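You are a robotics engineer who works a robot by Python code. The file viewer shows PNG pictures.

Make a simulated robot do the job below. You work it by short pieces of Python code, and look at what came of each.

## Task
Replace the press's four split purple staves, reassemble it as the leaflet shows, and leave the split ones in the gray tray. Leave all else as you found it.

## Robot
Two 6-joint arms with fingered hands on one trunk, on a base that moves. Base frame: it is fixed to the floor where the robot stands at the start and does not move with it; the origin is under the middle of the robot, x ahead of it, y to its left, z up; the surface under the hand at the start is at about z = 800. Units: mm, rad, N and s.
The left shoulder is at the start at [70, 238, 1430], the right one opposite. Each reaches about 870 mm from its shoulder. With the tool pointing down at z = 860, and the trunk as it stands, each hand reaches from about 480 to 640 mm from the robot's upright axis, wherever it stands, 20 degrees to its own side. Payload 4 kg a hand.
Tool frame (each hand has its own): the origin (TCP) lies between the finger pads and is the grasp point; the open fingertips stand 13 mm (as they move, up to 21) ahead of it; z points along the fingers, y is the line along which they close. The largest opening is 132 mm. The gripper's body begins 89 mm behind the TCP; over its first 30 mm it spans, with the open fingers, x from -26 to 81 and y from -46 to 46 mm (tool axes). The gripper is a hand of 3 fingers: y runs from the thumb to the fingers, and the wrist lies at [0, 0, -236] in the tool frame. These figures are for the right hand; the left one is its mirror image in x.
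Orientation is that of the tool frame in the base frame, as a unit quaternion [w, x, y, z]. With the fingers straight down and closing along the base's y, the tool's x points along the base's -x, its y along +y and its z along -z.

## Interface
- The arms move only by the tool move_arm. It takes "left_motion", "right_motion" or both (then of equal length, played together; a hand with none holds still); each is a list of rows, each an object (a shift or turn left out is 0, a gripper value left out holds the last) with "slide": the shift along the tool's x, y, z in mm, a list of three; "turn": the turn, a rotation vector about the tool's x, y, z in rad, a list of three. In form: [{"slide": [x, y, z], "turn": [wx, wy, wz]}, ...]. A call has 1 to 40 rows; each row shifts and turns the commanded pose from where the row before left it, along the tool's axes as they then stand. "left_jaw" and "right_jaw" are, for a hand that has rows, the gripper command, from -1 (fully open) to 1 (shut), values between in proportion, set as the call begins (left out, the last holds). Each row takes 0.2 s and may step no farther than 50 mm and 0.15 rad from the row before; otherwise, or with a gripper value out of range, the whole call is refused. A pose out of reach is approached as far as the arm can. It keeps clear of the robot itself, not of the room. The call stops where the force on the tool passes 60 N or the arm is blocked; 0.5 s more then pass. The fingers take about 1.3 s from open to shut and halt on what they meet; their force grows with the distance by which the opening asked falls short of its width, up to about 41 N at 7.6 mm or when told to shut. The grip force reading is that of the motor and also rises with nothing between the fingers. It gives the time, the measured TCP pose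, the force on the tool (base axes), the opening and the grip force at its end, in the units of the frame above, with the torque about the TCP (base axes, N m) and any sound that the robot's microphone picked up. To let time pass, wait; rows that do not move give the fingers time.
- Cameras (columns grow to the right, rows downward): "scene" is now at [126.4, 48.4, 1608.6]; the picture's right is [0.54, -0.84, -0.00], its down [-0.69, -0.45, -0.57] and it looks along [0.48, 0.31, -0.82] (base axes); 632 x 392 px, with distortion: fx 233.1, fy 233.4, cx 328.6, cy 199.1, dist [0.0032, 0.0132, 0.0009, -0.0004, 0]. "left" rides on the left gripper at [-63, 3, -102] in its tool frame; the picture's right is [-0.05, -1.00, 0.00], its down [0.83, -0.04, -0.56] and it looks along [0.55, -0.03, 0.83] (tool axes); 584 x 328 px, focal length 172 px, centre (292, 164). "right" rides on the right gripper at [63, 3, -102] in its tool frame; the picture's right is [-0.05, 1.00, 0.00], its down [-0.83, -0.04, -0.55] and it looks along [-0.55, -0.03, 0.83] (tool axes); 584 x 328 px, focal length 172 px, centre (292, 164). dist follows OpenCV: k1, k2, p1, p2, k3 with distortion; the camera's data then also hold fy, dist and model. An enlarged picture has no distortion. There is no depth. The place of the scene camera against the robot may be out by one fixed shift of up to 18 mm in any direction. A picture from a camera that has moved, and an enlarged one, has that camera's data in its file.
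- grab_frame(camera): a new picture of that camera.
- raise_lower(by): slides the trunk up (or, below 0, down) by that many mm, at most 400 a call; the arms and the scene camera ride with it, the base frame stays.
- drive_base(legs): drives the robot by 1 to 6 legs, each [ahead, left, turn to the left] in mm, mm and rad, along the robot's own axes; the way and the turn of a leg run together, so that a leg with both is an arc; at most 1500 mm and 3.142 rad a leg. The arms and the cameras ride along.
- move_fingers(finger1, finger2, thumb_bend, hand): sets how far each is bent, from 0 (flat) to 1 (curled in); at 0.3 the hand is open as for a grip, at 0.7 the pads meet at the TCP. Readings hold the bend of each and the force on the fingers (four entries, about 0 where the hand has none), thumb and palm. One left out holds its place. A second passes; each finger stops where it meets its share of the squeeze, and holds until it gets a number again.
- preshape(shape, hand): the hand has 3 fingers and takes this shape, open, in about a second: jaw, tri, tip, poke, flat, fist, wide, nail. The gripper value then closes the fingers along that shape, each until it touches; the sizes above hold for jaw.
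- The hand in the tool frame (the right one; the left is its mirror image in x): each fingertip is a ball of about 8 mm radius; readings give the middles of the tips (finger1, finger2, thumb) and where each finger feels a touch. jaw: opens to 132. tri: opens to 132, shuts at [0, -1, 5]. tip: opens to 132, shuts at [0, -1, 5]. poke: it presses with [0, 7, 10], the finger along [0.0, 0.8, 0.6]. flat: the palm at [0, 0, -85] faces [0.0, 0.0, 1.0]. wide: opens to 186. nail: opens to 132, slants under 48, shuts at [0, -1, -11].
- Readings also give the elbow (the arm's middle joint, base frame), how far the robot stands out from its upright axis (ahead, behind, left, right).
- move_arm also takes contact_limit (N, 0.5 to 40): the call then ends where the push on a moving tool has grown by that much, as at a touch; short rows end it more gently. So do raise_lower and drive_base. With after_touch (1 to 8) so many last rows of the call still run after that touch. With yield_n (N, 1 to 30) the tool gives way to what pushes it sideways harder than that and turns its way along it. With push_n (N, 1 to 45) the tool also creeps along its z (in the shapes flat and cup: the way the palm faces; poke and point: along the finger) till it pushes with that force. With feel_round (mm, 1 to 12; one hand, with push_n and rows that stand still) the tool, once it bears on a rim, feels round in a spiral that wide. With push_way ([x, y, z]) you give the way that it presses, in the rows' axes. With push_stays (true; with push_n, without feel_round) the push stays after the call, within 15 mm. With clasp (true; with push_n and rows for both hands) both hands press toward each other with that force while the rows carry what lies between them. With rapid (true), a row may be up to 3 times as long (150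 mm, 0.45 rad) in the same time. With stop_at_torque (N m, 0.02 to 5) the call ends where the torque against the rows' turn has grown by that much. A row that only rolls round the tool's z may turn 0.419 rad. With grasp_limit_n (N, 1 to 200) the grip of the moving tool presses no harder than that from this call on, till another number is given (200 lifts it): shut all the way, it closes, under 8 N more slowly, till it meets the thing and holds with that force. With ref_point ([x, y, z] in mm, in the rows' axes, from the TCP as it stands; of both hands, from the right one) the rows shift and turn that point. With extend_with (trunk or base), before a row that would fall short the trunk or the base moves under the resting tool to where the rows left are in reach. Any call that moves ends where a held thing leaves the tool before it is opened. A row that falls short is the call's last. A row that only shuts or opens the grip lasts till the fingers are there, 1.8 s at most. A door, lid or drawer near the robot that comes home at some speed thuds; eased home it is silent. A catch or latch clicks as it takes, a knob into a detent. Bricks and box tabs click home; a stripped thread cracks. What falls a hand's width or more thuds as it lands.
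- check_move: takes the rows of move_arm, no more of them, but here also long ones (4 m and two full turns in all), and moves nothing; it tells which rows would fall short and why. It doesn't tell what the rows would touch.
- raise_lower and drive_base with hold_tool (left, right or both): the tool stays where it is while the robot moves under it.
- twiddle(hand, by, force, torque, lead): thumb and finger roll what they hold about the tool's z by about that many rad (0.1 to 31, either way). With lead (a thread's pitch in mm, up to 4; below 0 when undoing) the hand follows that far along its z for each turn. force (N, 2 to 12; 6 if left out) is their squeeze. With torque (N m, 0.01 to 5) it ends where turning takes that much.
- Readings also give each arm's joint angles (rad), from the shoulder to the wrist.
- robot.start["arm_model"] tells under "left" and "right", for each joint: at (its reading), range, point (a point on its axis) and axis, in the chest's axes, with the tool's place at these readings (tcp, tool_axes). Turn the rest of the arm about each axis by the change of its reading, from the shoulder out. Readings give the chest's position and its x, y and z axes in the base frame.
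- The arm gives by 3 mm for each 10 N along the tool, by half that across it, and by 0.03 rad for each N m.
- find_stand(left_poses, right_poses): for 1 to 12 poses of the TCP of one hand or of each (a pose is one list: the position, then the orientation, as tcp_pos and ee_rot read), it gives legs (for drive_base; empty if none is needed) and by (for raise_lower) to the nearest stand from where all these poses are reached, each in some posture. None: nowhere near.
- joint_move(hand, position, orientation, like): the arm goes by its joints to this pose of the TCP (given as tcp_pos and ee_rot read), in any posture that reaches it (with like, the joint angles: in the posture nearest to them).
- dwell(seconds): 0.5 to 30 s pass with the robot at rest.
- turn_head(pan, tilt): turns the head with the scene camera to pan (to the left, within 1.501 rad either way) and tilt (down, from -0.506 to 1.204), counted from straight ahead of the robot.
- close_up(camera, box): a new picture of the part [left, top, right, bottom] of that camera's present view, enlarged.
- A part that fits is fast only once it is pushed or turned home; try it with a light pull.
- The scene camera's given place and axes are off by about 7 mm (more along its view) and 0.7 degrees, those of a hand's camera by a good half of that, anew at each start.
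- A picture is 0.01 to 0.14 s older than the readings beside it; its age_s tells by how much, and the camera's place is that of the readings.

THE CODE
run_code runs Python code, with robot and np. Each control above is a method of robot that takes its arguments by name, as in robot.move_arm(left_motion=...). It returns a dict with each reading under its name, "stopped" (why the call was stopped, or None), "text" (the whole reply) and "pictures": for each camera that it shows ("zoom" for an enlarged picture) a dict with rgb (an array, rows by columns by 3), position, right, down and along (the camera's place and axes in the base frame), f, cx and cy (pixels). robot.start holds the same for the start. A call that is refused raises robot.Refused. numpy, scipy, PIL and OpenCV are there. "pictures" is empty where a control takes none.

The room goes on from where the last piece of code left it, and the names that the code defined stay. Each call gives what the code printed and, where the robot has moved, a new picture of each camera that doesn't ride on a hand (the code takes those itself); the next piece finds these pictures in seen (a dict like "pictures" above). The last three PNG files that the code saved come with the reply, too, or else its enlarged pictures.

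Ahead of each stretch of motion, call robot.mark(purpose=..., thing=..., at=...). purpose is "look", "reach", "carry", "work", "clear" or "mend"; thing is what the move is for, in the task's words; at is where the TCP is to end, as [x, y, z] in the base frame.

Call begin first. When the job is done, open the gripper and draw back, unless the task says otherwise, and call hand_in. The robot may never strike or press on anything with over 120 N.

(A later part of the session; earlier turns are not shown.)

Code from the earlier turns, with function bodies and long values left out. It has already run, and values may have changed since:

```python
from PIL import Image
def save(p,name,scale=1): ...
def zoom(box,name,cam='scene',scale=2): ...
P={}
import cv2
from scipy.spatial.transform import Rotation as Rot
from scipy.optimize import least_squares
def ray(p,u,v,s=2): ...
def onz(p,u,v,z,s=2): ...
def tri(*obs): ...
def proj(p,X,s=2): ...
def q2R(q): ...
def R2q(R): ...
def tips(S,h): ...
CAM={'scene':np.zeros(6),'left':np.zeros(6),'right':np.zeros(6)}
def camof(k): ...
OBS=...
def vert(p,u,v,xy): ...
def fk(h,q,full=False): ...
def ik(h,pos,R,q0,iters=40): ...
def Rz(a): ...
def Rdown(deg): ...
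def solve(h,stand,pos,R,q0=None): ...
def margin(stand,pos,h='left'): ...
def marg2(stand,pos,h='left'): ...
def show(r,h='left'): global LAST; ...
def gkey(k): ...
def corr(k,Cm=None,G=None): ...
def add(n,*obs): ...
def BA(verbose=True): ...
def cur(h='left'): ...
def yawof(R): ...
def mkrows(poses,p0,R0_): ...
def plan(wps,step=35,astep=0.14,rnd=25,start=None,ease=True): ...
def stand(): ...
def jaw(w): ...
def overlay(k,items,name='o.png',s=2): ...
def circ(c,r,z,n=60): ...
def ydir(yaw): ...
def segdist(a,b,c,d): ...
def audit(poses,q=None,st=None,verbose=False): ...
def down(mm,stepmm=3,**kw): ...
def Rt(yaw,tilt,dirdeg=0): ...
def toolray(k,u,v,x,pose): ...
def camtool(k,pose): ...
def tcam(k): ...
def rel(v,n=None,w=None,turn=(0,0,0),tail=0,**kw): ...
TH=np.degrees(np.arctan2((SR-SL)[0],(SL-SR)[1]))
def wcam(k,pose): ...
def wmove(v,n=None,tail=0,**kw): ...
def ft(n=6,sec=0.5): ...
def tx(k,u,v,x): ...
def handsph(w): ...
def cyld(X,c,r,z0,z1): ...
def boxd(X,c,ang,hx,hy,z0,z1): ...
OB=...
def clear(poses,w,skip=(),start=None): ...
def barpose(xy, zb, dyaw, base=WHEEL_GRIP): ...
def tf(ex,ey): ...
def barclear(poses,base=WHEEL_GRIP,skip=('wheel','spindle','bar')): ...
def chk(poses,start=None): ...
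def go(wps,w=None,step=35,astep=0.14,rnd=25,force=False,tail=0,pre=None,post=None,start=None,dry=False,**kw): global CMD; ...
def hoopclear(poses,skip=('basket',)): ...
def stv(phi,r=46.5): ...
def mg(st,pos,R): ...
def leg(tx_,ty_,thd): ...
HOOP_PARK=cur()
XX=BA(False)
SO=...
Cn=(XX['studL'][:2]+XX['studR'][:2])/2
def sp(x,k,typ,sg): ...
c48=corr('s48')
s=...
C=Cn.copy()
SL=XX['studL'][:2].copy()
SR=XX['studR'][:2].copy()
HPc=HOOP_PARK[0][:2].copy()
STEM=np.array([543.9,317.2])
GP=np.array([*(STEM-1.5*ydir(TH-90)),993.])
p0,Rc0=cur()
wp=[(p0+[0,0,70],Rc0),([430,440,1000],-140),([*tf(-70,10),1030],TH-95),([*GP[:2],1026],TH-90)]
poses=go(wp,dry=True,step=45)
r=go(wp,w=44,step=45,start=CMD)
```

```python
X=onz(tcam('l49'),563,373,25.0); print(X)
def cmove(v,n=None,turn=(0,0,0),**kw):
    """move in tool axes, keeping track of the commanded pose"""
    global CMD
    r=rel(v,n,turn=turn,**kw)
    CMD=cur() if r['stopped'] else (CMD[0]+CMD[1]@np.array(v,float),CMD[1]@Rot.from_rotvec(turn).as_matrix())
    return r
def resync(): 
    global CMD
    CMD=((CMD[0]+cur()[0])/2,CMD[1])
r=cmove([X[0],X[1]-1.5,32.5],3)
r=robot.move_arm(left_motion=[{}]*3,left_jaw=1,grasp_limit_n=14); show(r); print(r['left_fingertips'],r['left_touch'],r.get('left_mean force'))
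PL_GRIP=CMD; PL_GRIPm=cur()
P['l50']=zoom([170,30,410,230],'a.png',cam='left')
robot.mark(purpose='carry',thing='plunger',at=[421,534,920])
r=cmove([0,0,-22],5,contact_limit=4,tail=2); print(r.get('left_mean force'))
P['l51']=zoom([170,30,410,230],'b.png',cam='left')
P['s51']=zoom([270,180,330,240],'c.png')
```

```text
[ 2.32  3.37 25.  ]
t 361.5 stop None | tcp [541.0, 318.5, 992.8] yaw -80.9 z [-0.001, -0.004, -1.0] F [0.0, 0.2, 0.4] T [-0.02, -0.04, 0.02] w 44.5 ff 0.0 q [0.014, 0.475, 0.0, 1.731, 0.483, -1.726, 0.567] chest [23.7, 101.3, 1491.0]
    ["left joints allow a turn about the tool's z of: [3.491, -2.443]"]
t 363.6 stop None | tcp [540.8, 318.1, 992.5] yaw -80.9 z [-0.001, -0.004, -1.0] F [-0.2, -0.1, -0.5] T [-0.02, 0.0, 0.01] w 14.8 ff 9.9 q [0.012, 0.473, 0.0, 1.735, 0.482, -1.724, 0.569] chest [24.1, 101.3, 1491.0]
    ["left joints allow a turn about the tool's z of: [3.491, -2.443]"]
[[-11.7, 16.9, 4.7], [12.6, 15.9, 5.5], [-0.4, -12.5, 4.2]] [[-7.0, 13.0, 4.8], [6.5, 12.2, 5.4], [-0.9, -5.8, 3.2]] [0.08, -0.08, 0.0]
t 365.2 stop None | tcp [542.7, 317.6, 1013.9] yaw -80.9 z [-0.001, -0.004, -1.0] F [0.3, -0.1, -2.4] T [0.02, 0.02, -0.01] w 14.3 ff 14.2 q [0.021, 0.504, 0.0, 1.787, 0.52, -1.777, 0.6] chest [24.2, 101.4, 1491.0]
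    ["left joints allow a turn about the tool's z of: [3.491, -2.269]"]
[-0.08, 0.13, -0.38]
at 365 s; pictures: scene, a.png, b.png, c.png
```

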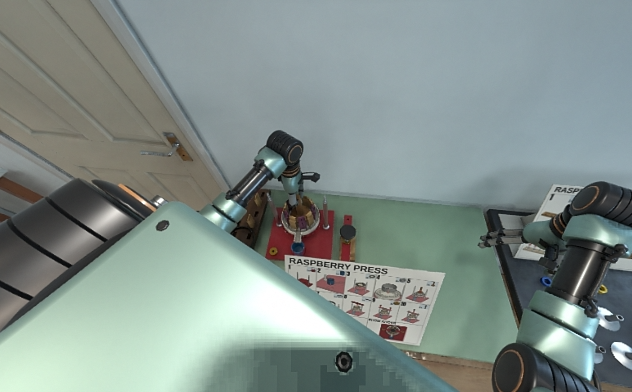

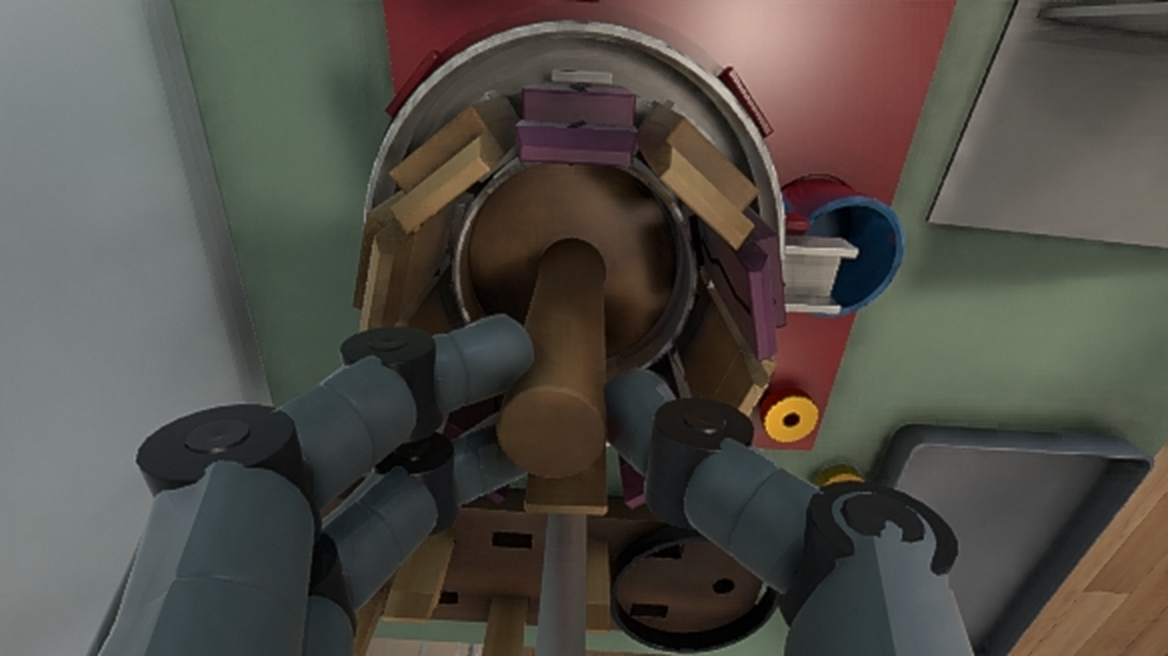

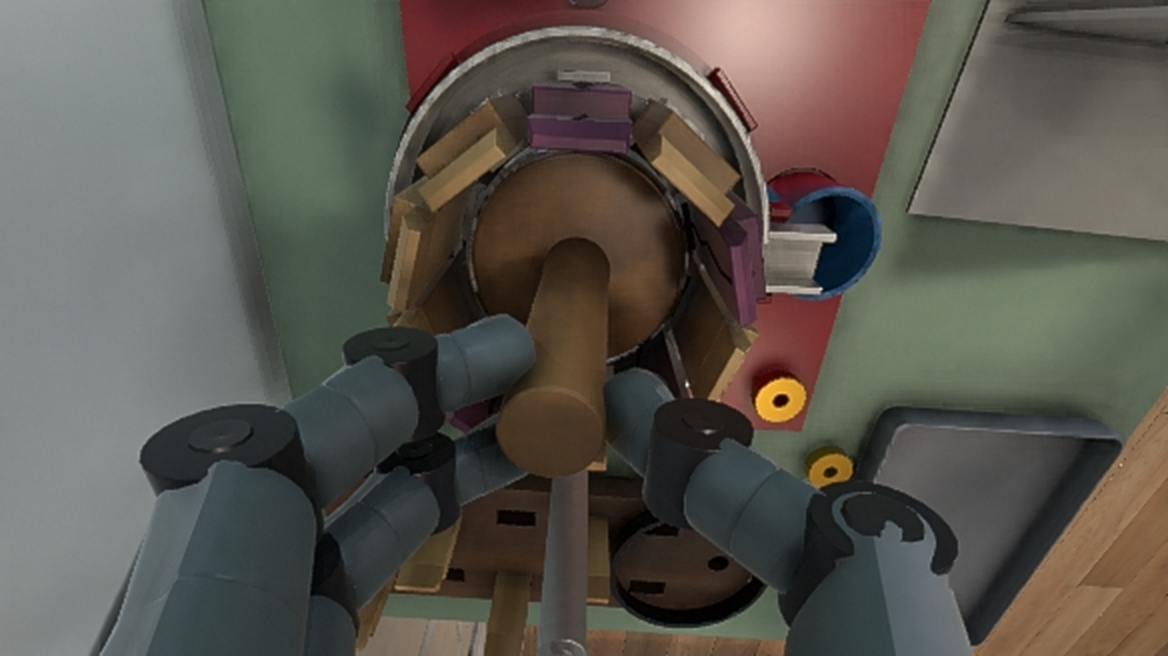

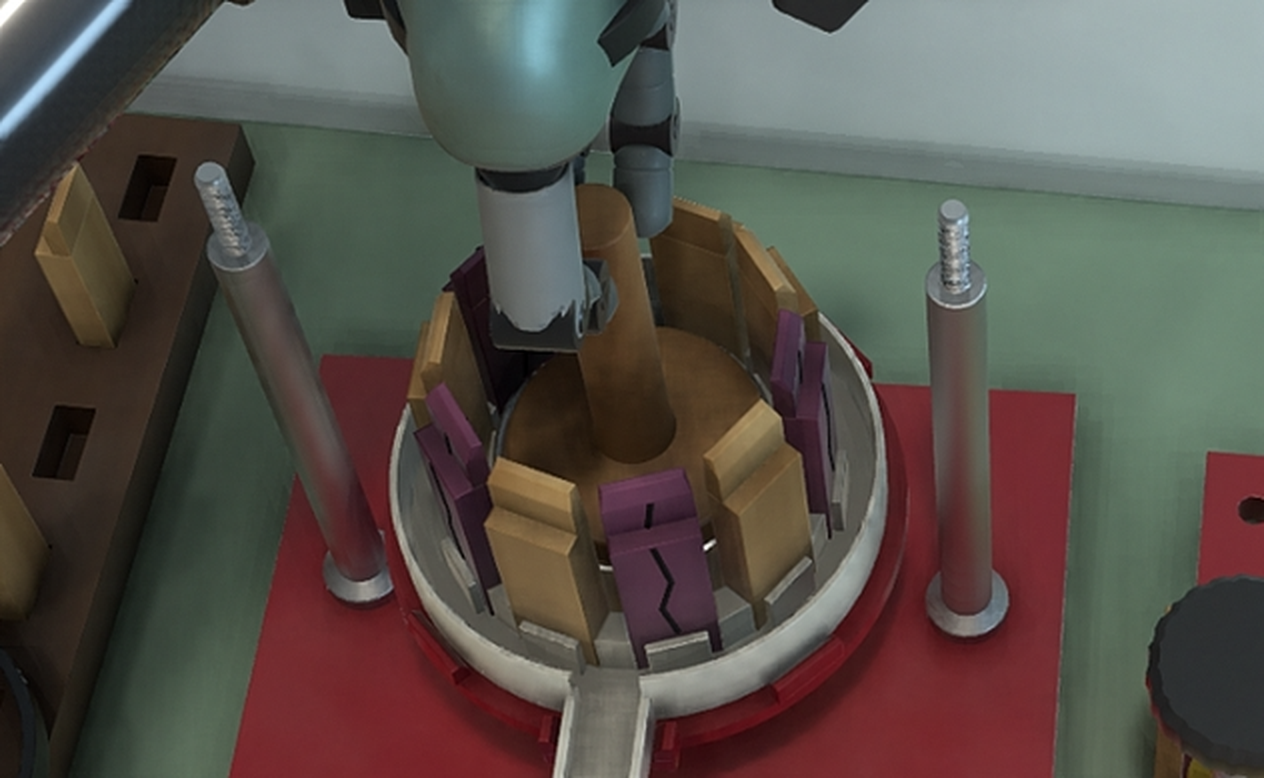

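```python
print('disc top',vert(corr('s51'),633,428,STEM),CMD[0],cur()[0])
p0,Rc0=CMD
PP=HPc+[-3,0]
wp=[([*p0[:2],1088],Rc0),([*tf(-85,15),1088],TH-95),([*(PP+[8,-60]),1060],TH-100),([*PP,1000],TH-100),([*PP,945],TH-100)]
poses=go(wp,start=CMD,dry=True,rnd=15); clear(poses,15,skip=('stem',))
def plclear(poses,L=108):
    a=np.linspace(0,2*np.pi,30); Lt=np.array([[36*np.cos(t),2+36*np.sin(t),z] for t in a for z in (L-10,L-2)]); out={}
    for i,((pa,Ra),(pb,Rb)) in enumerate(zip(poses[:-1],poses[1:])):
        for t in (0.25,0.5,0.75,1):
            X=pa+(pb-pa)*t+Lt@Rb.T
            for k,f in OB.items():
                if k in('stem','pan','hoop'): continue
                d=f(X).min()
                if k=='basket': 
                    rr=np.linalg.norm(X[:,:2]-C,axis=1); d=np.hypot(np.maximum(np.abs(rr-50.5)-6,0),np.maximum(X[:,2]-970,0)).min()
                if d<out.get(k,(30,))[0]: out[k]=(round(float(d),1),i)
    print('plunger clear',out)
plclear([CMD]+poses)
```

```text
disc top (919.8993932975429, 1.2731104939038695) [ 543.88  319.54 1015.5 ] [ 542.7  317.6 1013.9]
audit: n 14 err 0.4070 roll min 0.53 elbow min 1.71 pitch min -1.93 q6 0.52..1.27 leaflet 133
left hand would fall short: row 7, 8, 9, 10, 11, 12 (row 7: the arm can't take that pose from this posture; short by 17.0 mm and 0.0 rad; another posture of the arm reaches the last pose; with extend_with the robot looks for a place from which the rows are in reach)
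clear: {}
plunger clear {'basket': (1.9, 2), 'rack_h': (29.6, 12)}
at 365 s; pictures: scene
```

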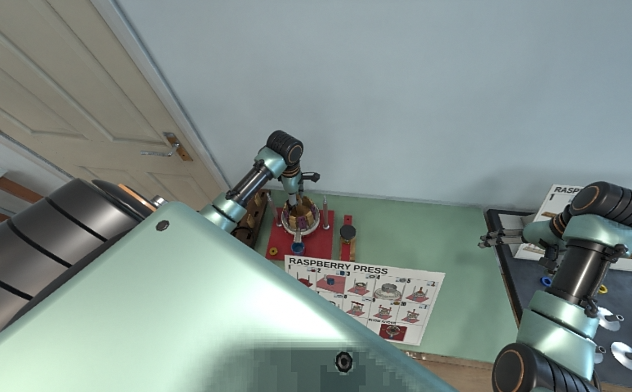

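```python
def rollsin(st,pos,R=None):
    R=Rdown(0) if R is None else R
    Rb=Rz(np.radians(st[2])); w=Rb.T@(np.array(pos)-236*R[:,2]-np.array([st[0],st[1],st[3]]))-np.array([66.8,236.3,0.8])
    d=np.linalg.norm(w); L1,L2=321.8,316.9; ext=(d*d+L1*L1-L2*L2)/(2*L1); return w[1]/ext,d
st=stand()
for z in (880,940,990,1040,1090):
    print('z',z)
    for y in (560,500,440,380): print('  y',y,[round(rollsin(st,[x,y,z])[0],2) for x in (230,280,330,380,420,460,500,540)])
```

```text
z 880
  y 560 [0.79, 0.81, 0.8, 0.78, 0.76, 0.73, 0.7, 0.67]
  y 500 [0.71, 0.73, 0.73, 0.72, 0.7, 0.67, 0.64, 0.61]
  y 440 [0.58, 0.61, 0.62, 0.61, 0.6, 0.58, 0.56, 0.53]
  y 380 [0.39, 0.43, 0.46, 0.47, 0.47, 0.46, 0.45, 0.43]
z 940
  y 560 [0.98, 0.99, 0.97, 0.94, 0.9, 0.85, 0.81, 0.76]
  y 500 [0.92, 0.93, 0.91, 0.88, 0.84, 0.79, 0.75, 0.7]
  y 440 [0.77, 0.8, 0.79, 0.76, 0.73, 0.7, 0.66, 0.62]
  y 380 [0.54, 0.58, 0.6, 0.59, 0.58, 0.55, 0.53, 0.5]
z 990
  y 560 [1.18, 1.18, 1.14, 1.08, 1.02, 0.96, 0.9, 0.84]
  y 500 [1.14, 1.14, 1.1, 1.04, 0.97, 0.91, 0.84, 0.78]
  y 440 [1.0, 1.02, 0.98, 0.92, 0.87, 0.81, 0.75, 0.69]
  y 380 [0.72, 0.76, 0.76, 0.73, 0.69, 0.65, 0.61, 0.57]
z 1040
  y 560 [1.42, 1.4, 1.33, 1.24, 1.16, 1.07, 0.99, 0.92]
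  y 500 [1.44, 1.41, 1.33, 1.22, 1.13, 1.03, 0.95, 0.86]
  y 440 [1.33, 1.31, 1.23, 1.12, 1.02, 0.93, 0.85, 0.77]
  y 380 [1.01, 1.03, 0.98, 0.9, 0.83, 0.76, 0.7, 0.64]
z 1090
  y 560 [1.69, 1.64, 1.54, 1.41, 1.3, 1.19, 1.08, 0.99]
  y 500 [1.81, 1.74, 1.6, 1.42, 1.29, 1.16, 1.04, 0.94]
  y 440 [1.81, 1.71, 1.54, 1.34, 1.19, 1.06, 0.95, 0.85]
  y 380 [1.48, 1.42, 1.27, 1.11, 0.99, 0.88, 0.79, 0.71]
at 365 s; pictures: none, as the robot has not moved
```

```python
wp=[([*p0[:2],1094],Rc0),([*tf(-100,5),1092],TH-95),([436,365,1015],TH-100),([430,440,968],TH-100),([*PP,955],TH-100),([*PP,940],TH-100)]
poses=go(wp,start=CMD,dry=True,rnd=15); clear(poses,15,skip=('stem',)); plclear([CMD]+poses,105)
r=go(wp,start=CMD,rnd=15)
P['l52']=zoom([170,30,410,230],'a.png',cam='left')
P['s52']=zoom([278,190,324,240],'b.png')
```

```text
audit: n 15 err 0.1598 roll min 0.53 elbow min 1.70 pitch min -1.95 q6 0.62..0.86 leaflet 115
left hand would fall short: row 14 (row 14: the arm can't take that pose from this posture; short by 20.0 mm and 0.0 rad; another posture of the arm reaches the last pose; with extend_with the robot looks for a place from which the rows are in reach)
clear: {}
plunger clear {'basket': (4.9, 1), 'cup': (20.2, 8), 'rack_h': (25.6, 13)}
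audit: n 15 err 0.1598 roll min 0.53 elbow min 1.70 pitch min -1.95 q6 0.62..0.86 leaflet 115
left hand would fall short: row 14 (row 14: the arm can't take that pose from this posture; short by 20.0 mm and 0.0 rad; another posture of the arm reaches the last pose; with extend_with the robot looks for a place from which the rows are in reach)
Traceback (most recent call last):
  File "code69", line 4, in <module>
    r=go(wp,start=CMD,rnd=15)
  File "code52", line 13, in go
    if not ok and not force: raise RuntimeError('audit failed')
                             ^^^^^^^^^^^^^^^^^^^^^^^^^^^^^^^^^^
RuntimeError: audit failed
at 365 s; pictures: scene
```

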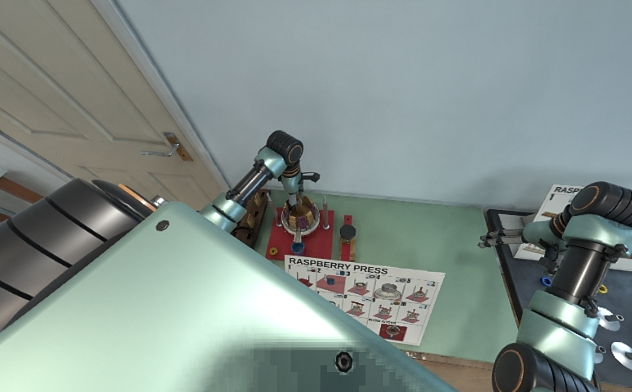

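```python
_q3=np.linspace(0.2,2.5,200); _d=[];_e=[]
for a in _q3:
    w=fk('left',[0,0,0,a,0,0,0],True)[2][5]-np.array([66.8,236.3,0.8]); _d.append(np.linalg.norm(w)); _e.append(-w[2])
_d=np.array(_d)[::-1];_e=np.array(_e)[::-1]
def rollsin(st,pos,R=None):
    R=Rdown(0) if R is None else R
    Rb=Rz(np.radians(st[2])); w=Rb.T@(np.array(pos)-236*R[:,2]-np.array([st[0],st[1],st[3]]))-np.array([66.8,236.3,0.8])
    d=np.linalg.norm(w); return w[1]/np.interp(d,_d,_e),d
for z in (840,880,910,940,990,1040,1090):
    print('z',z)
    for y in (560,500,440,380): print('  y',y,[round(rollsin(st,[x,y,z])[0],2) for x in (230,280,330,380,420,460,500,540,600)])
```

```text
z 840
  y 560 [0.75, 0.77, 0.76, 0.75, 0.73, 0.7, 0.67, 0.63, 0.61]
  y 500 [0.67, 0.69, 0.7, 0.68, 0.66, 0.64, 0.61, 0.58, 0.53]
  y 440 [0.54, 0.57, 0.58, 0.58, 0.57, 0.55, 0.53, 0.51, 0.47]
  y 380 [0.36, 0.41, 0.43, 0.44, 0.44, 0.44, 0.42, 0.41, 0.39]
z 880
  y 560 [0.88, 0.89, 0.88, 0.85, 0.82, 0.78, 0.74, 0.7, 0.63]
  y 500 [0.8, 0.82, 0.81, 0.79, 0.76, 0.72, 0.69, 0.65, 0.59]
  y 440 [0.66, 0.69, 0.69, 0.68, 0.66, 0.63, 0.6, 0.57, 0.52]
  y 380 [0.45, 0.49, 0.52, 0.52, 0.51, 0.5, 0.48, 0.46, 0.43]
z 910
  y 560 [0.98, 0.99, 0.98, 0.94, 0.9, 0.85, 0.8, 0.75, 0.68]
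  y 500 [0.91, 0.93, 0.92, 0.88, 0.84, 0.79, 0.75, 0.7, 0.63]
  y 440 [0.77, 0.79, 0.79, 0.77, 0.73, 0.7, 0.66, 0.62, 0.56]
  y 380 [0.53, 0.58, 0.6, 0.59, 0.58, 0.56, 0.53, 0.5, 0.46]
z 940
  y 560 [1.11, 1.11, 1.08, 1.03, 0.98, 0.92, 0.86, 0.81, 0.72]
  y 500 [1.05, 1.06, 1.03, 0.98, 0.93, 0.87, 0.81, 0.75, 0.67]
  y 440 [0.9, 0.92, 0.91, 0.87, 0.82, 0.77, 0.72, 0.67, 0.6]
  y 380 [0.63, 0.68, 0.69, 0.68, 0.65, 0.62, 0.58, 0.55, 0.49]
z 990
  y 560 [1.36, 1.35, 1.29, 1.21, 1.14, 1.05, 0.98, 0.9, 0.79]
  y 500 [1.35, 1.34, 1.28, 1.18, 1.1, 1.01, 0.93, 0.85, 0.74]
  y 440 [1.21, 1.21, 1.16, 1.07, 0.99, 0.91, 0.83, 0.76, 0.66]
  y 380 [0.89, 0.93, 0.91, 0.85, 0.8, 0.74, 0.68, 0.63, 0.55]
z 1040
  y 560 [1.67, 1.63, 1.54, 1.41, 1.3, 1.19, 1.09, 0.99, 0.86]
  y 500 [1.75, 1.7, 1.57, 1.42, 1.29, 1.17, 1.05, 0.95, 0.82]
  y 440 [1.68, 1.62, 1.49, 1.32, 1.19, 1.06, 0.95, 0.86, 0.73]
  y 380 [1.1, 1.3, 1.21, 1.08, 0.98, 0.88, 0.79, 0.71, 0.61]
z 1090
  y 560 [2.02, 1.95, 1.8, 1.62, 1.47, 1.33, 1.2, 1.08, 0.93]
  y 500 [2.27, 2.15, 1.93, 1.68, 1.49, 1.32, 1.17, 1.04, 0.88]
  y 440 [1.77, 1.96, 1.91, 1.62, 1.41, 1.23, 1.08, 0.95, 0.8]
  y 380 [1.1, 1.3, 1.49, 1.37, 1.18, 1.03, 0.9, 0.8, 0.67]
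at 365 s; pictures: none, as the robot has not moved
```

```python
PP=np.array([462.,218.])
for tl_ in (0,6,10):
    Rm=Rt(TH-90,tl_,-10); o=lambda xy,z,R:np.array([*xy,z])-105*R[:,2]
    wp=[([*p0[:2],1094],Rc0),(o([484,240],987,Rm),Rm),(o([466,222],930,Rt(TH-90,tl_/2,-10)),Rt(TH-90,tl_/2,-10)),([*PP,960],TH-90),([*PP,932],TH-90)]
    poses=go(wp,start=CMD,dry=True,rnd=12,step=30); clear(poses,15,skip=('stem',)); plclear([CMD]+poses,105)
```

```text
audit: n 13 err 0.1114 roll min 0.06 elbow min 1.78 pitch min -2.01 q6 0.51..0.73 leaflet 93
left hand would fall short: row 5, 6 (row 5: joint 5 at its end (1 is at the shoulder); short by 19.0 mm and 0.0 rad; another posture of the arm reaches the last pose; with extend_with the robot looks for a place from which the rows are in reach)
clear: {'basket': (21.1, 12)}
plunger clear {'basket': (4.9, 1), 'postR': (24.4, 5), 'cup': (25.5, 10)}
audit: n 13 err 0.0213 roll min 0.06 elbow min 1.78 pitch min -2.01 q6 0.51..0.75 leaflet 93
clear: {'basket': (21.1, 12)}
plunger clear {'basket': (4.9, 1), 'postR': (23.7, 5), 'cup': (24.6, 10)}
audit: n 13 err 0.0001 roll min 0.06 elbow min 1.78 pitch min -1.96 q6 0.51..0.77 leaflet 93
clear: {'basket': (21.1, 12)}
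plunger clear {'basket': (4.9, 1), 'postR': (23.0, 5), 'cup': (24.0, 10)}
at 365 s; pictures: scene
```

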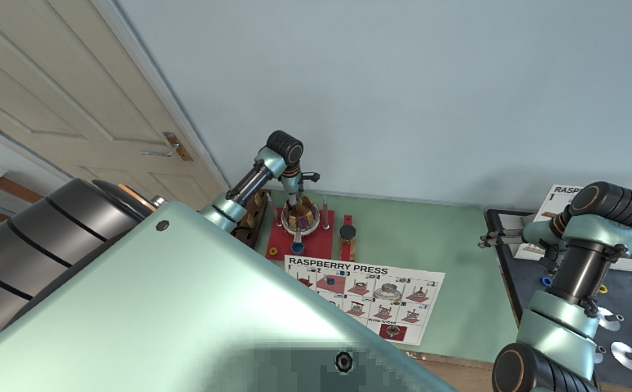

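```python
PLWP=wp
robot.mark(purpose='carry',thing='plunger',at=[462,218,918])
r=go(wp,start=CMD,rnd=12,step=30)
P['l52']=zoom([170,30,410,230],'a.png',cam='left')
r=down(22,2.2,contact_limit=2.5)
P['l53']=zoom([170,30,410,230],'b.png',cam='left')
```

```text
audit: n 13 err 0.0001 roll min 0.06 elbow min 1.78 pitch min -1.96 q6 0.51..0.77 leaflet 93
t 369.0 stop None | tcp [460.2, 218.6, 932.6] yaw -80.8 z [-0.002, 0.004, -1.0] F [0.3, -0.6, -0.1] T [-0.04, 0.0, -0.01] w 14.6 ff 14.1 q [-0.126, 0.051, 0.0, 1.787, 0.047, -1.66, 0.503] chest [23.6, 100.8, 1491.0]
    ["left joints allow a turn about the tool's z of: [3.491, -2.443]"]
t 370.4 stop stopped in row 4 (left hand): the force on the tool changed by as much as was asked; the commanded pose now lies on the row's line, as far along as the tool got | tcp [460.6, 217.8, 925.9] yaw -80.8 z [-0.0, 0.006, -1.0] F [0.0, 0.2, 0.4] T [-0.01, 0.02, 0.02] w 14.2 ff 14.1 q [-0.126, 0.047, 0.0, 1.768, 0.044, -1.642, 0.501] chest [23.6, 100.8, 1492.1]
    ["left joints allow a turn about the tool's z of: [3.491, -2.443]", "stopped in row 4 (left hand): the force on the tool changed by as much as was asked; the commanded pose now lies on the row's line, as far along as the tool got"]
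at 370 s; pictures: scene, a.png, b.png
```

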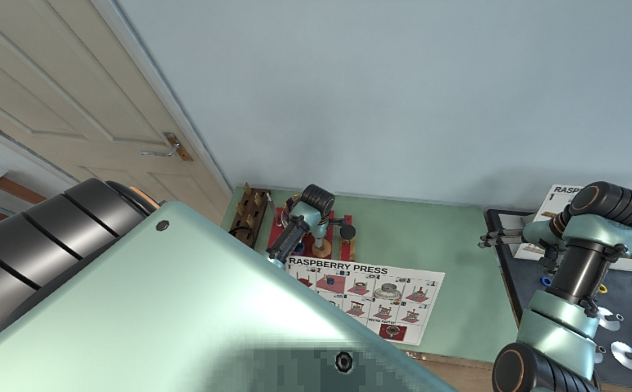

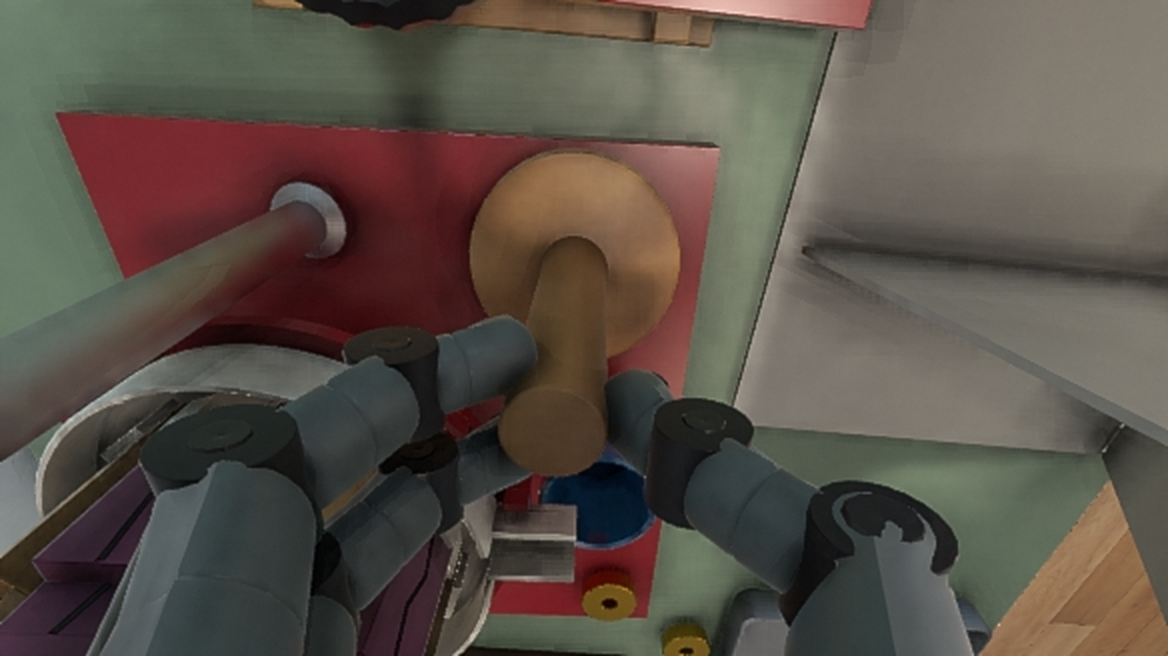

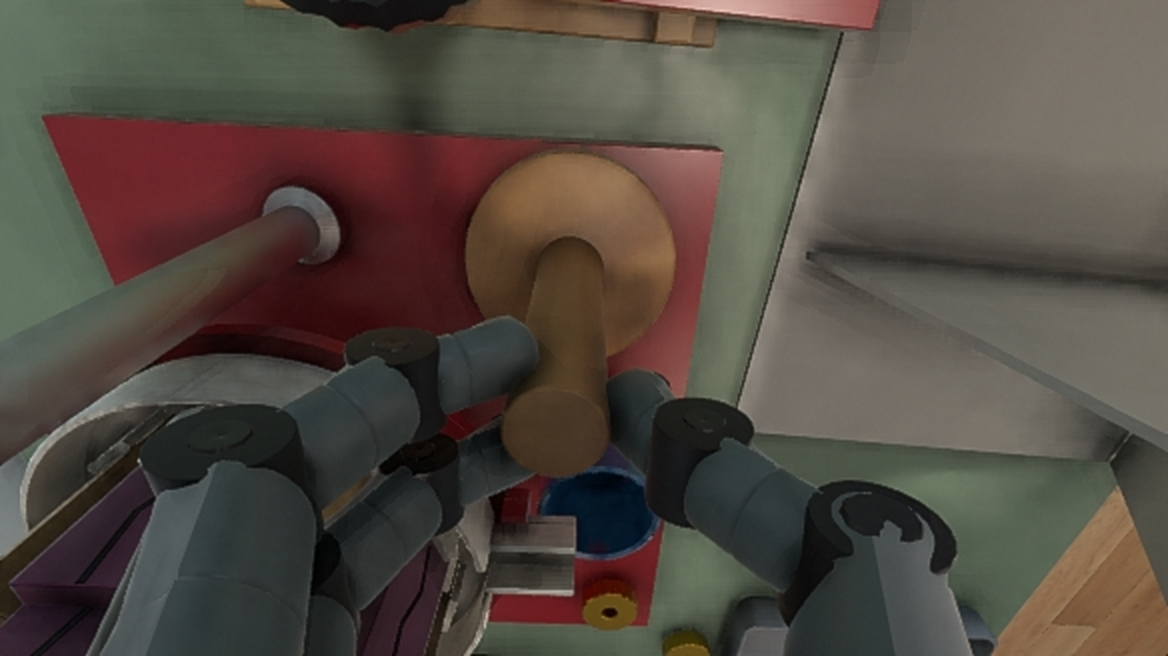

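```python
robot.mark(purpose='clear',thing='plunger',at=[461,218,925])
r=robot.move_arm(left_motion=[{'slide':[0,0,0.6]},{},{},{}],left_jaw=jaw(34)); show(r)
PL_PARK=cur(); P['l54']=zoom([170,30,410,230],'a.png',cam='left')
PPc=PL_PARK[0][:2]+2*ydir(TH-90)
del OB['stem']; OB['plunger']=lambda X:np.minimum(cyld(X,PPc,11,814,933),cyld(X,PPc,36,814,830))
A0=27.5; RM=50.6
def stang(k): return A0+36*k
def stave_d(X,k):
    a=np.radians(stang(k)); u=np.array([np.cos(a),np.sin(a)])
    return np.minimum(boxd(X,C+RM*u,stang(k),5.8,11.8,885,952),boxd(X,C+47.5*u,stang(k),2.7,11.8,952,970))
del OB['basket']
for k in range(10): OB['st%d'%k]=(lambda k:lambda X:stave_d(X,k))(k)
OB['sieve']=lambda X:cyld(X,C,41,880,914)
OB['postL']=lambda X:np.minimum(cyld(X,SL,8,813,1006),cyld(X,SL,4,813,1040)); OB['postR']=lambda X:np.minimum(cyld(X,SR,8,813,1006),cyld(X,SR,4,813,1040))
def spose(k,z,lean=0):
    ph=stang(k); R=Rt(ph-90,lean,ph-90)      # lean: wrist toward +x of the tool
    return np.array([*stv(ph,RM+0.5),z-5.])-5*R[:,2],R
p0,Rc0=PL_PARK; k=1
pre1=spose(k,998)
wp=[(p0+[0,0,45],Rc0),([500,275,1003],-65),pre1]
poses=go(wp,dry=True,pre=[(p0+[0,0,12],Rc0)]); clear(poses+[spose(k,948)],[34,26])
robot.mark(purpose='reach',thing='split stave (far left)',at=[float(x) for x in spose(k,948)[0]])
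r=go(wp,pre=[(p0+[0,0,12],Rc0)],w=28)
P['l55']=zoom([190,60,390,220],'b.png',cam='left')
P['s55']=zoom([278,190,324,240],'c.png')
```

```text
t 372.2 stop None | tcp [460.7, 218.2, 926.3] yaw -80.8 z [-0.0, 0.006, -1.0] F [0.4, 0.3, 0.0] T [0.02, -0.01, -0.01] w 34.0 ff 0.1 q [-0.127, 0.049, 0.0, 1.766, 0.045, -1.641, 0.501] chest [23.3, 100.8, 1492.1]
    ["left joints allow a turn about the tool's z of: [3.491, -2.443]"]
audit: n 11 err 0.0000 roll min 0.06 elbow min 1.62 pitch min -1.81 q6 0.50..1.47 leaflet 97
clear: {'postR': (21.0, 3), 'pan': (27.3, 0), 'plunger': (3.5, 0), 'st6': (9.5, 4), 'st5': (10.7, 4), 'st7': (19.4, 4), 'st4': (24.7, 7), 'st2': (13.3, 11), 'st1': (6.7, 11), 'st3': (27.4, 7), 'st0': (13.3, 11), 'postL': (26.4, 11), 'sieve': (21.0, 11)}
audit: n 11 err 0.0000 roll min 0.06 elbow min 1.62 pitch min -1.81 q6 0.50..1.47 leaflet 97
t 375.4 stop None | tcp [566.3, 361.8, 996.8] yaw -26.5 z [0.003, -0.007, -1.0] F [-0.9, 0.5, 0.5] T [0.01, -0.02, -0.01] w 26.8 ff 0.0 q [0.037, 0.604, 0.0, 1.641, 0.611, -1.655, 1.48] chest [24.3, 101.1, 1492.0]
    ["left joints allow a turn about the tool's z of: [4.363, -1.396]"]
at 375 s; pictures: scene, a.png, b.png, c.png
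```

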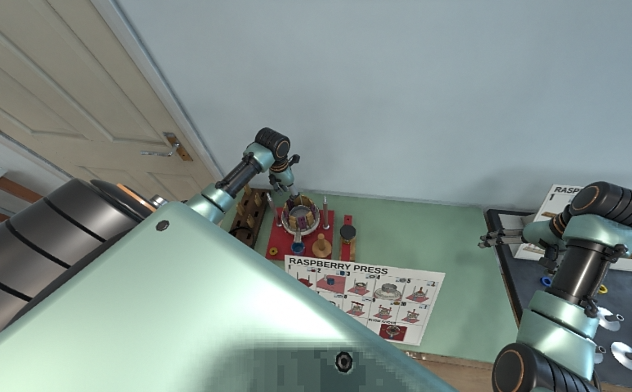

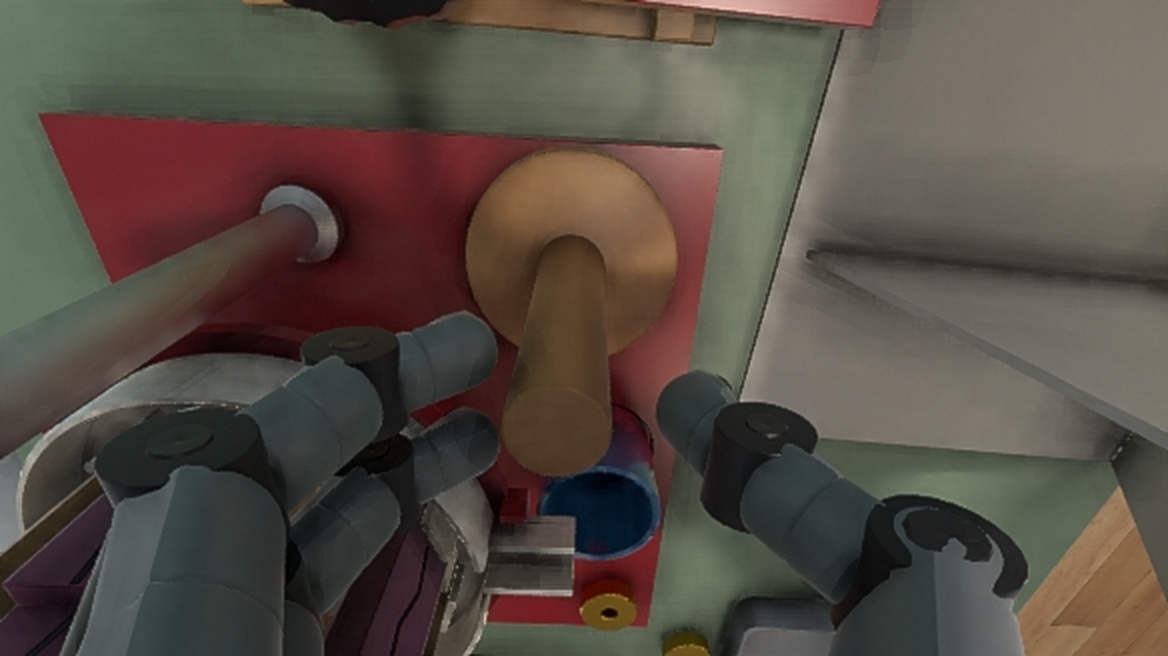

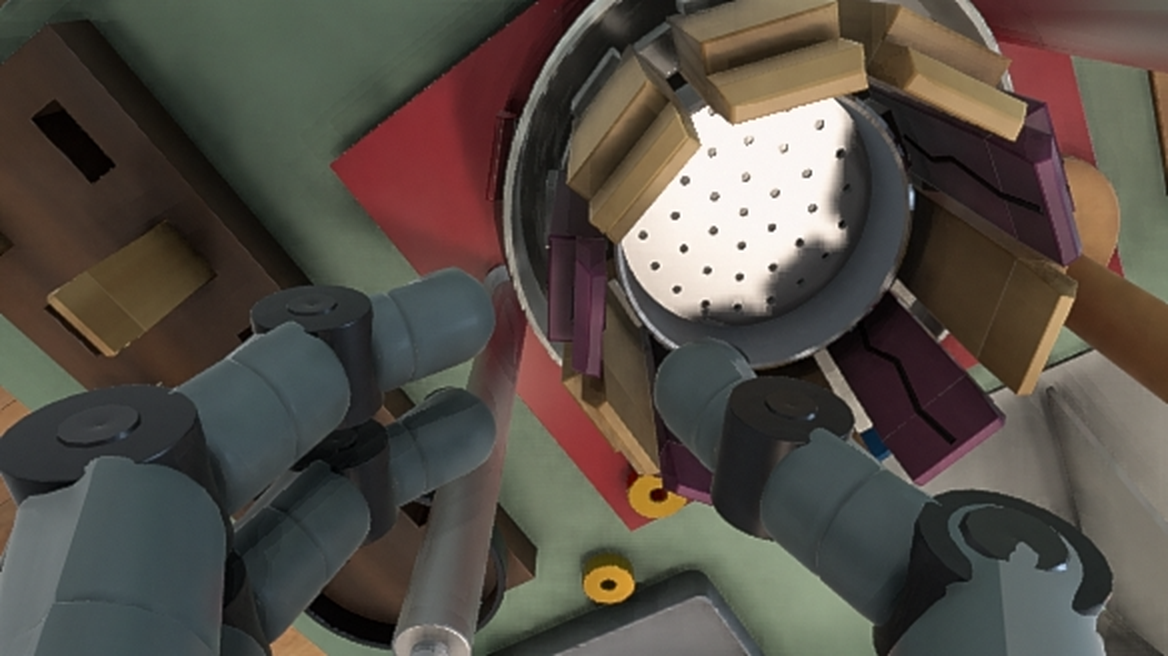

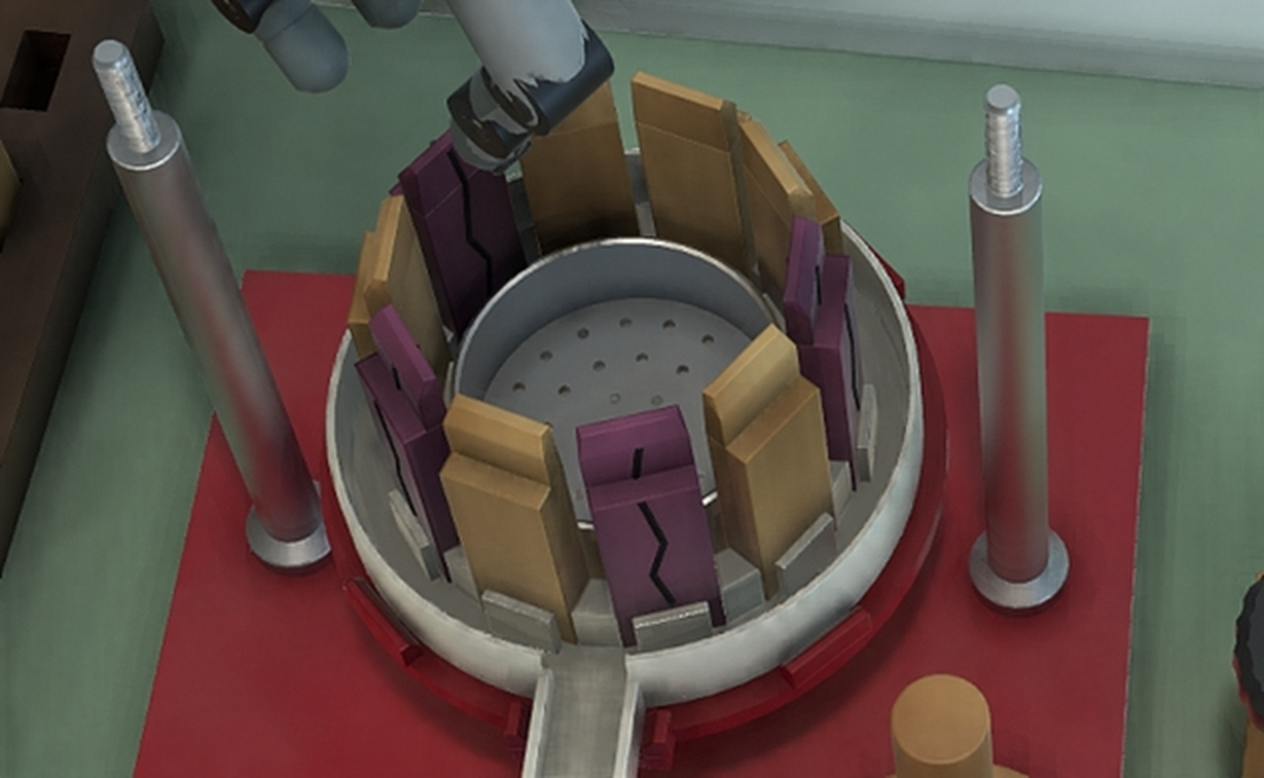

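```python
SD=dict(W=23.6,T=11.6,Tt=5.5,Ht=17.6,Hc=5.0,Tc=2.7,L=68.)
def stave_wire(d=None):
    d=d or SD; W,T=d['W']/2,d['T']/2
    prof=[(-T,d['L']),(T,d['L']),(T,0),(-T+d['Tt'],0),(-T+d['Tt'],-d['Ht']+d['Hc']),(-T+d['Tc'],-d['Ht']),(-T,-d['Ht']),(-T,d['L'])]
    a=np.array([[-W,y,z] for y,z in prof]); b=a*[-1,1,1]
    return [a,b]+[np.array([a[i],b[i]]) for i in range(7)]
def draw(cam,items,name,s=2,gain=1.0,col=(0,255,0)):
    rgb=np.clip(255*(np.asarray(cam['rgb'])/255.)**(1/gain),0,255).astype(np.uint8)
    im=np.ascontiguousarray(np.array(Image.fromarray(rgb).resize((rgb.shape[1]*s,rgb.shape[0]*s),Image.LANCZOS)))
    for it in items:
        uv=proj(cam,np.array(it),s)-0.5
        if np.abs(uv).max()>2e4: continue
        if len(uv)==1: cv2.circle(im,tuple(np.round(uv[0]*16).astype(int)),40,(0,255,255),-1,cv2.LINE_AA,4)
        else: cv2.polylines(im,[np.round(uv*16).astype(np.int32)],False,col,1,cv2.LINE_AA,4)
    Image.fromarray(im).save(name)
def ring_pose(k): ph=stang(k); return np.array([*stv(ph,RM),952.]),Rdown(ph-90)
def placed(pose,d=None): return [pose[0]+w@pose[1].T for w in stave_wire(d)]
P['l56']=zoom([255,85,325,165],'a.png',cam='left')
draw(tcam('l56'),[],'a.png',gain=1.5)
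draw(wcam('l56',CMD),sum([placed(ring_pose(k)) for k in (0,1,2)],[]),'b.png',gain=1.5)
draw(wcam('l55',CMD),sum([placed(ring_pose(k)) for k in range(10)],[]),'c.png',gain=1.5)
```

```text
at 375 s; pictures: a.png, b.png, c.png
```

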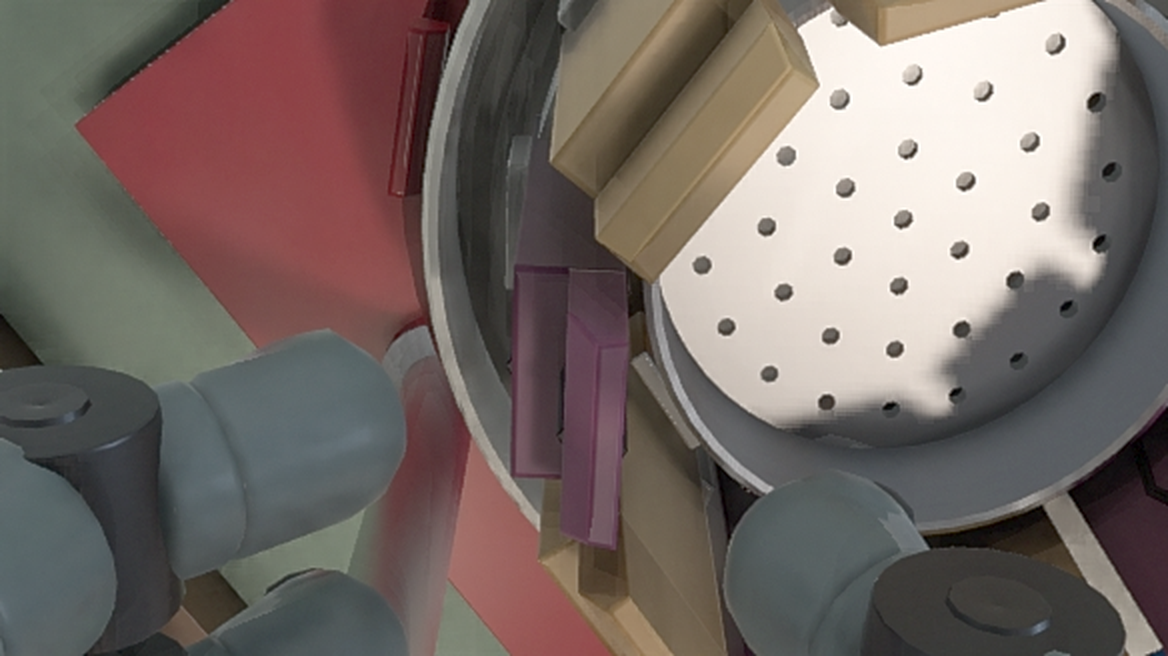

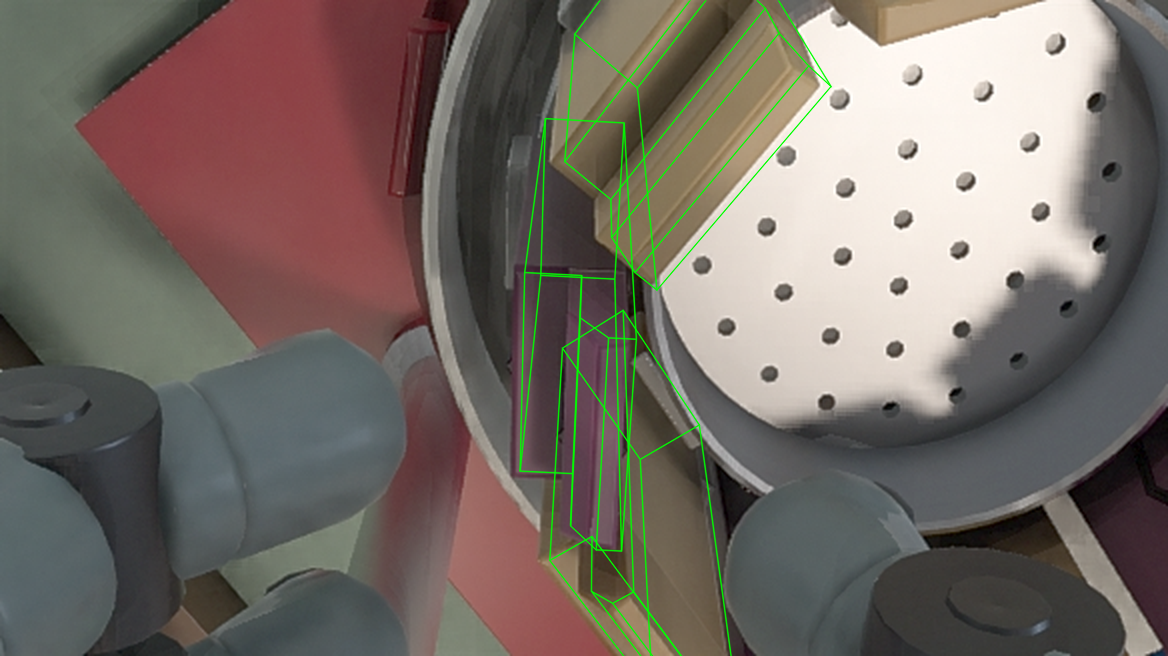

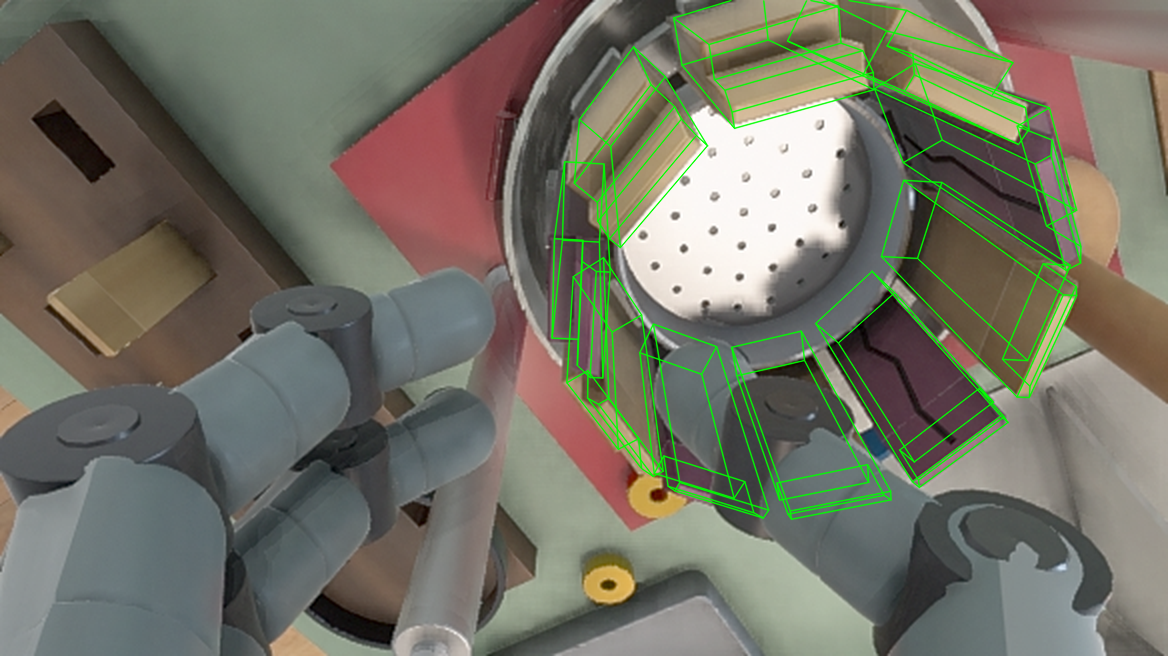

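```python
def spt(name,d=None):
    d=d or SD; W,T=d['W']/2,d['T']/2; sx={'n':-1,'f':1}[name[0]]
    y,z={'so':(T,0),'si':(-T,0),'st':(-T+d['Tt'],0),'ch':(-T+d['Tt'],-d['Ht']+d['Hc']),'to':(-T+d['Tc'],-d['Ht']),'ti':(-T,-d['Ht']),'bo':(T,d['L']),'bi':(-T,d['L'])}[name[1:]]
    return np.array([sx*W,y,z])
def fitstave(cam,obs,p0,Rs=np.eye(3),sig=(5,5,1,0.03,0.03,0.05),dims=(),s=2,verbose=True):
    def f(x):
        d=dict(SD); d.update(dict(zip(dims,x[6:]))); R=Rs@Rot.from_rotvec(x[3:6]).as_matrix(); r=[]
        for ob in obs:
            n,u,v=ob[-3:]; c=ob[0] if len(ob)==4 else cam
            r+=list((proj(c,p0+Rs@x[:3]+R@spt(n,d),s)[0]-[u,v])/1.5)
        return np.r_[r,x[:6]/np.array(sig),[(x[6+i]-SD[k])/2 for i,k in enumerate(dims)]]
    o=least_squares(f,np.r_[np.zeros(6),[SD[k] for k in dims]],x_scale='jac')
    pos=p0+Rs@o.x[:3]; R=Rs@Rot.from_rotvec(o.x[3:6]).as_matrix()
    if verbose: print('stave at',pos,'rot deg',np.degrees(o.x[3:6]),dict(zip(dims,np.round(o.x[6:],2))),'rms px %.1f'%(1.5*np.sqrt(np.mean(o.fun[:2*len(obs)]**2))))
    return (pos,R),dict(zip(dims,o.x[6:]))
obs=[('nso',515,265),('fso',511,476),('nsi',626,270),('nst',569,268),('nch',566,313),('fch',560,535),('nto',598,346),('nti',628,345),('fto',588,546),('fti',614,549)]
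pose,dd=fitstave(tcam('l56'),obs,np.array([0,0,45.5]),sig=(5,5,0.7,0.01,0.01,0.05),dims=('W','T','Tt','Ht','Hc','Tc'))
```

```text
stave at [-0.54  0.42 45.49] rot deg [-0.14 -1.54 -0.3 ] {'W': 24.08, 'T': 11.79, 'Tt': 5.98, 'Ht': 17.8, 'Hc': 4.44, 'Tc': 2.86} rms px 3.8
at 375 s; pictures: none, as the robot has not moved
```

```python
SD.update(W=24,T=12,Tt=6,Ht=18,Hc=4.5,Tc=3); RM=50.8
def grip(n=10,rows=3):
    r=robot.move_arm(left_motion=[{}]*rows,left_jaw=1,grasp_limit_n=n); show(r); print('tips',r['left_fingertips'],'touch',r['left_touch'],'ff',r['left_finger forces'],'mean',r.get('left_mean force')); return r
BOXS=[235,85,345,200]
r=cmove([-0.3,0.9,49.5],4)
P['l57']=zoom(BOXS,'a.png',cam='left'); draw(tcam('l57'),[],'a.png',gain=1.5)
r=grip(12); GR1=CMD
P['l58']=zoom(BOXS,'b.png',cam='left'); draw(tcam('l58'),[],'b.png',gain=1.5)
robot.mark(purpose='work',thing='split stave (far left)',at=[float(x) for x in CMD[0]+[0,0,20]])
r=cmove([0,0,-20],6,contact_limit=6,tail=1)
P['l59']=zoom(BOXS,'c.png',cam='left'); draw(tcam('l59'),[],'c.png',gain=1.5)
```

```text
t 377.2 stop None | tcp [566.5, 364.0, 947.3] yaw -26.5 z [0.003, -0.007, -1.0] F [-0.3, -0.4, 0.4] T [0.0, 0.02, 0.01] w 26.8 ff 0.1 q [0.044, 0.527, 0.0, 1.497, 0.531, -1.543, 1.403] chest [24.2, 100.9, 1492.0]
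    ["left joints allow a turn about the tool's z of: [4.363, -1.571]"]
t 379.0 stop None | tcp [566.5, 364.1, 947.3] yaw -26.5 z [0.003, -0.007, -1.0] F [-0.8, 0.3, -1.0] T [0.01, 0.02, -0.01] w 8.1 ff 11.3 q [0.044, 0.525, 0.0, 1.497, 0.531, -1.543, 1.403] chest [24.2, 101.0, 1492.0]
    ["left joints allow a turn about the tool's z of: [4.363, -1.571]"]
tips [[-12.6, 13.3, 4.1], [12.4, 12.5, 5.1], [-0.1, -11.1, 4.6]] touch [[-11.7, 7.6, 5.4], [12.4, 8.3, 4.8], [0.2, -4.1, 4.2]] ff [5.3, 5.7, 0.1, 0.0, 10.8, 0.0] mean [-0.02, 0.09, 0.1]
t 380.6 stop None | tcp [568.3, 362.0, 968.0] yaw -26.5 z [0.004, -0.007, -1.0] F [1.5, 0.6, -0.6] T [-0.02, 0.04, -0.01] w 8.1 ff 12.3 q [0.042, 0.557, 0.0, 1.557, 0.56, -1.59, 1.431] chest [24.2, 100.9, 1492.0]
    ["left joints allow a turn about the tool's z of: [4.363, -1.571]"]
at 381 s; pictures: scene, a.png, b.png, c.png
```

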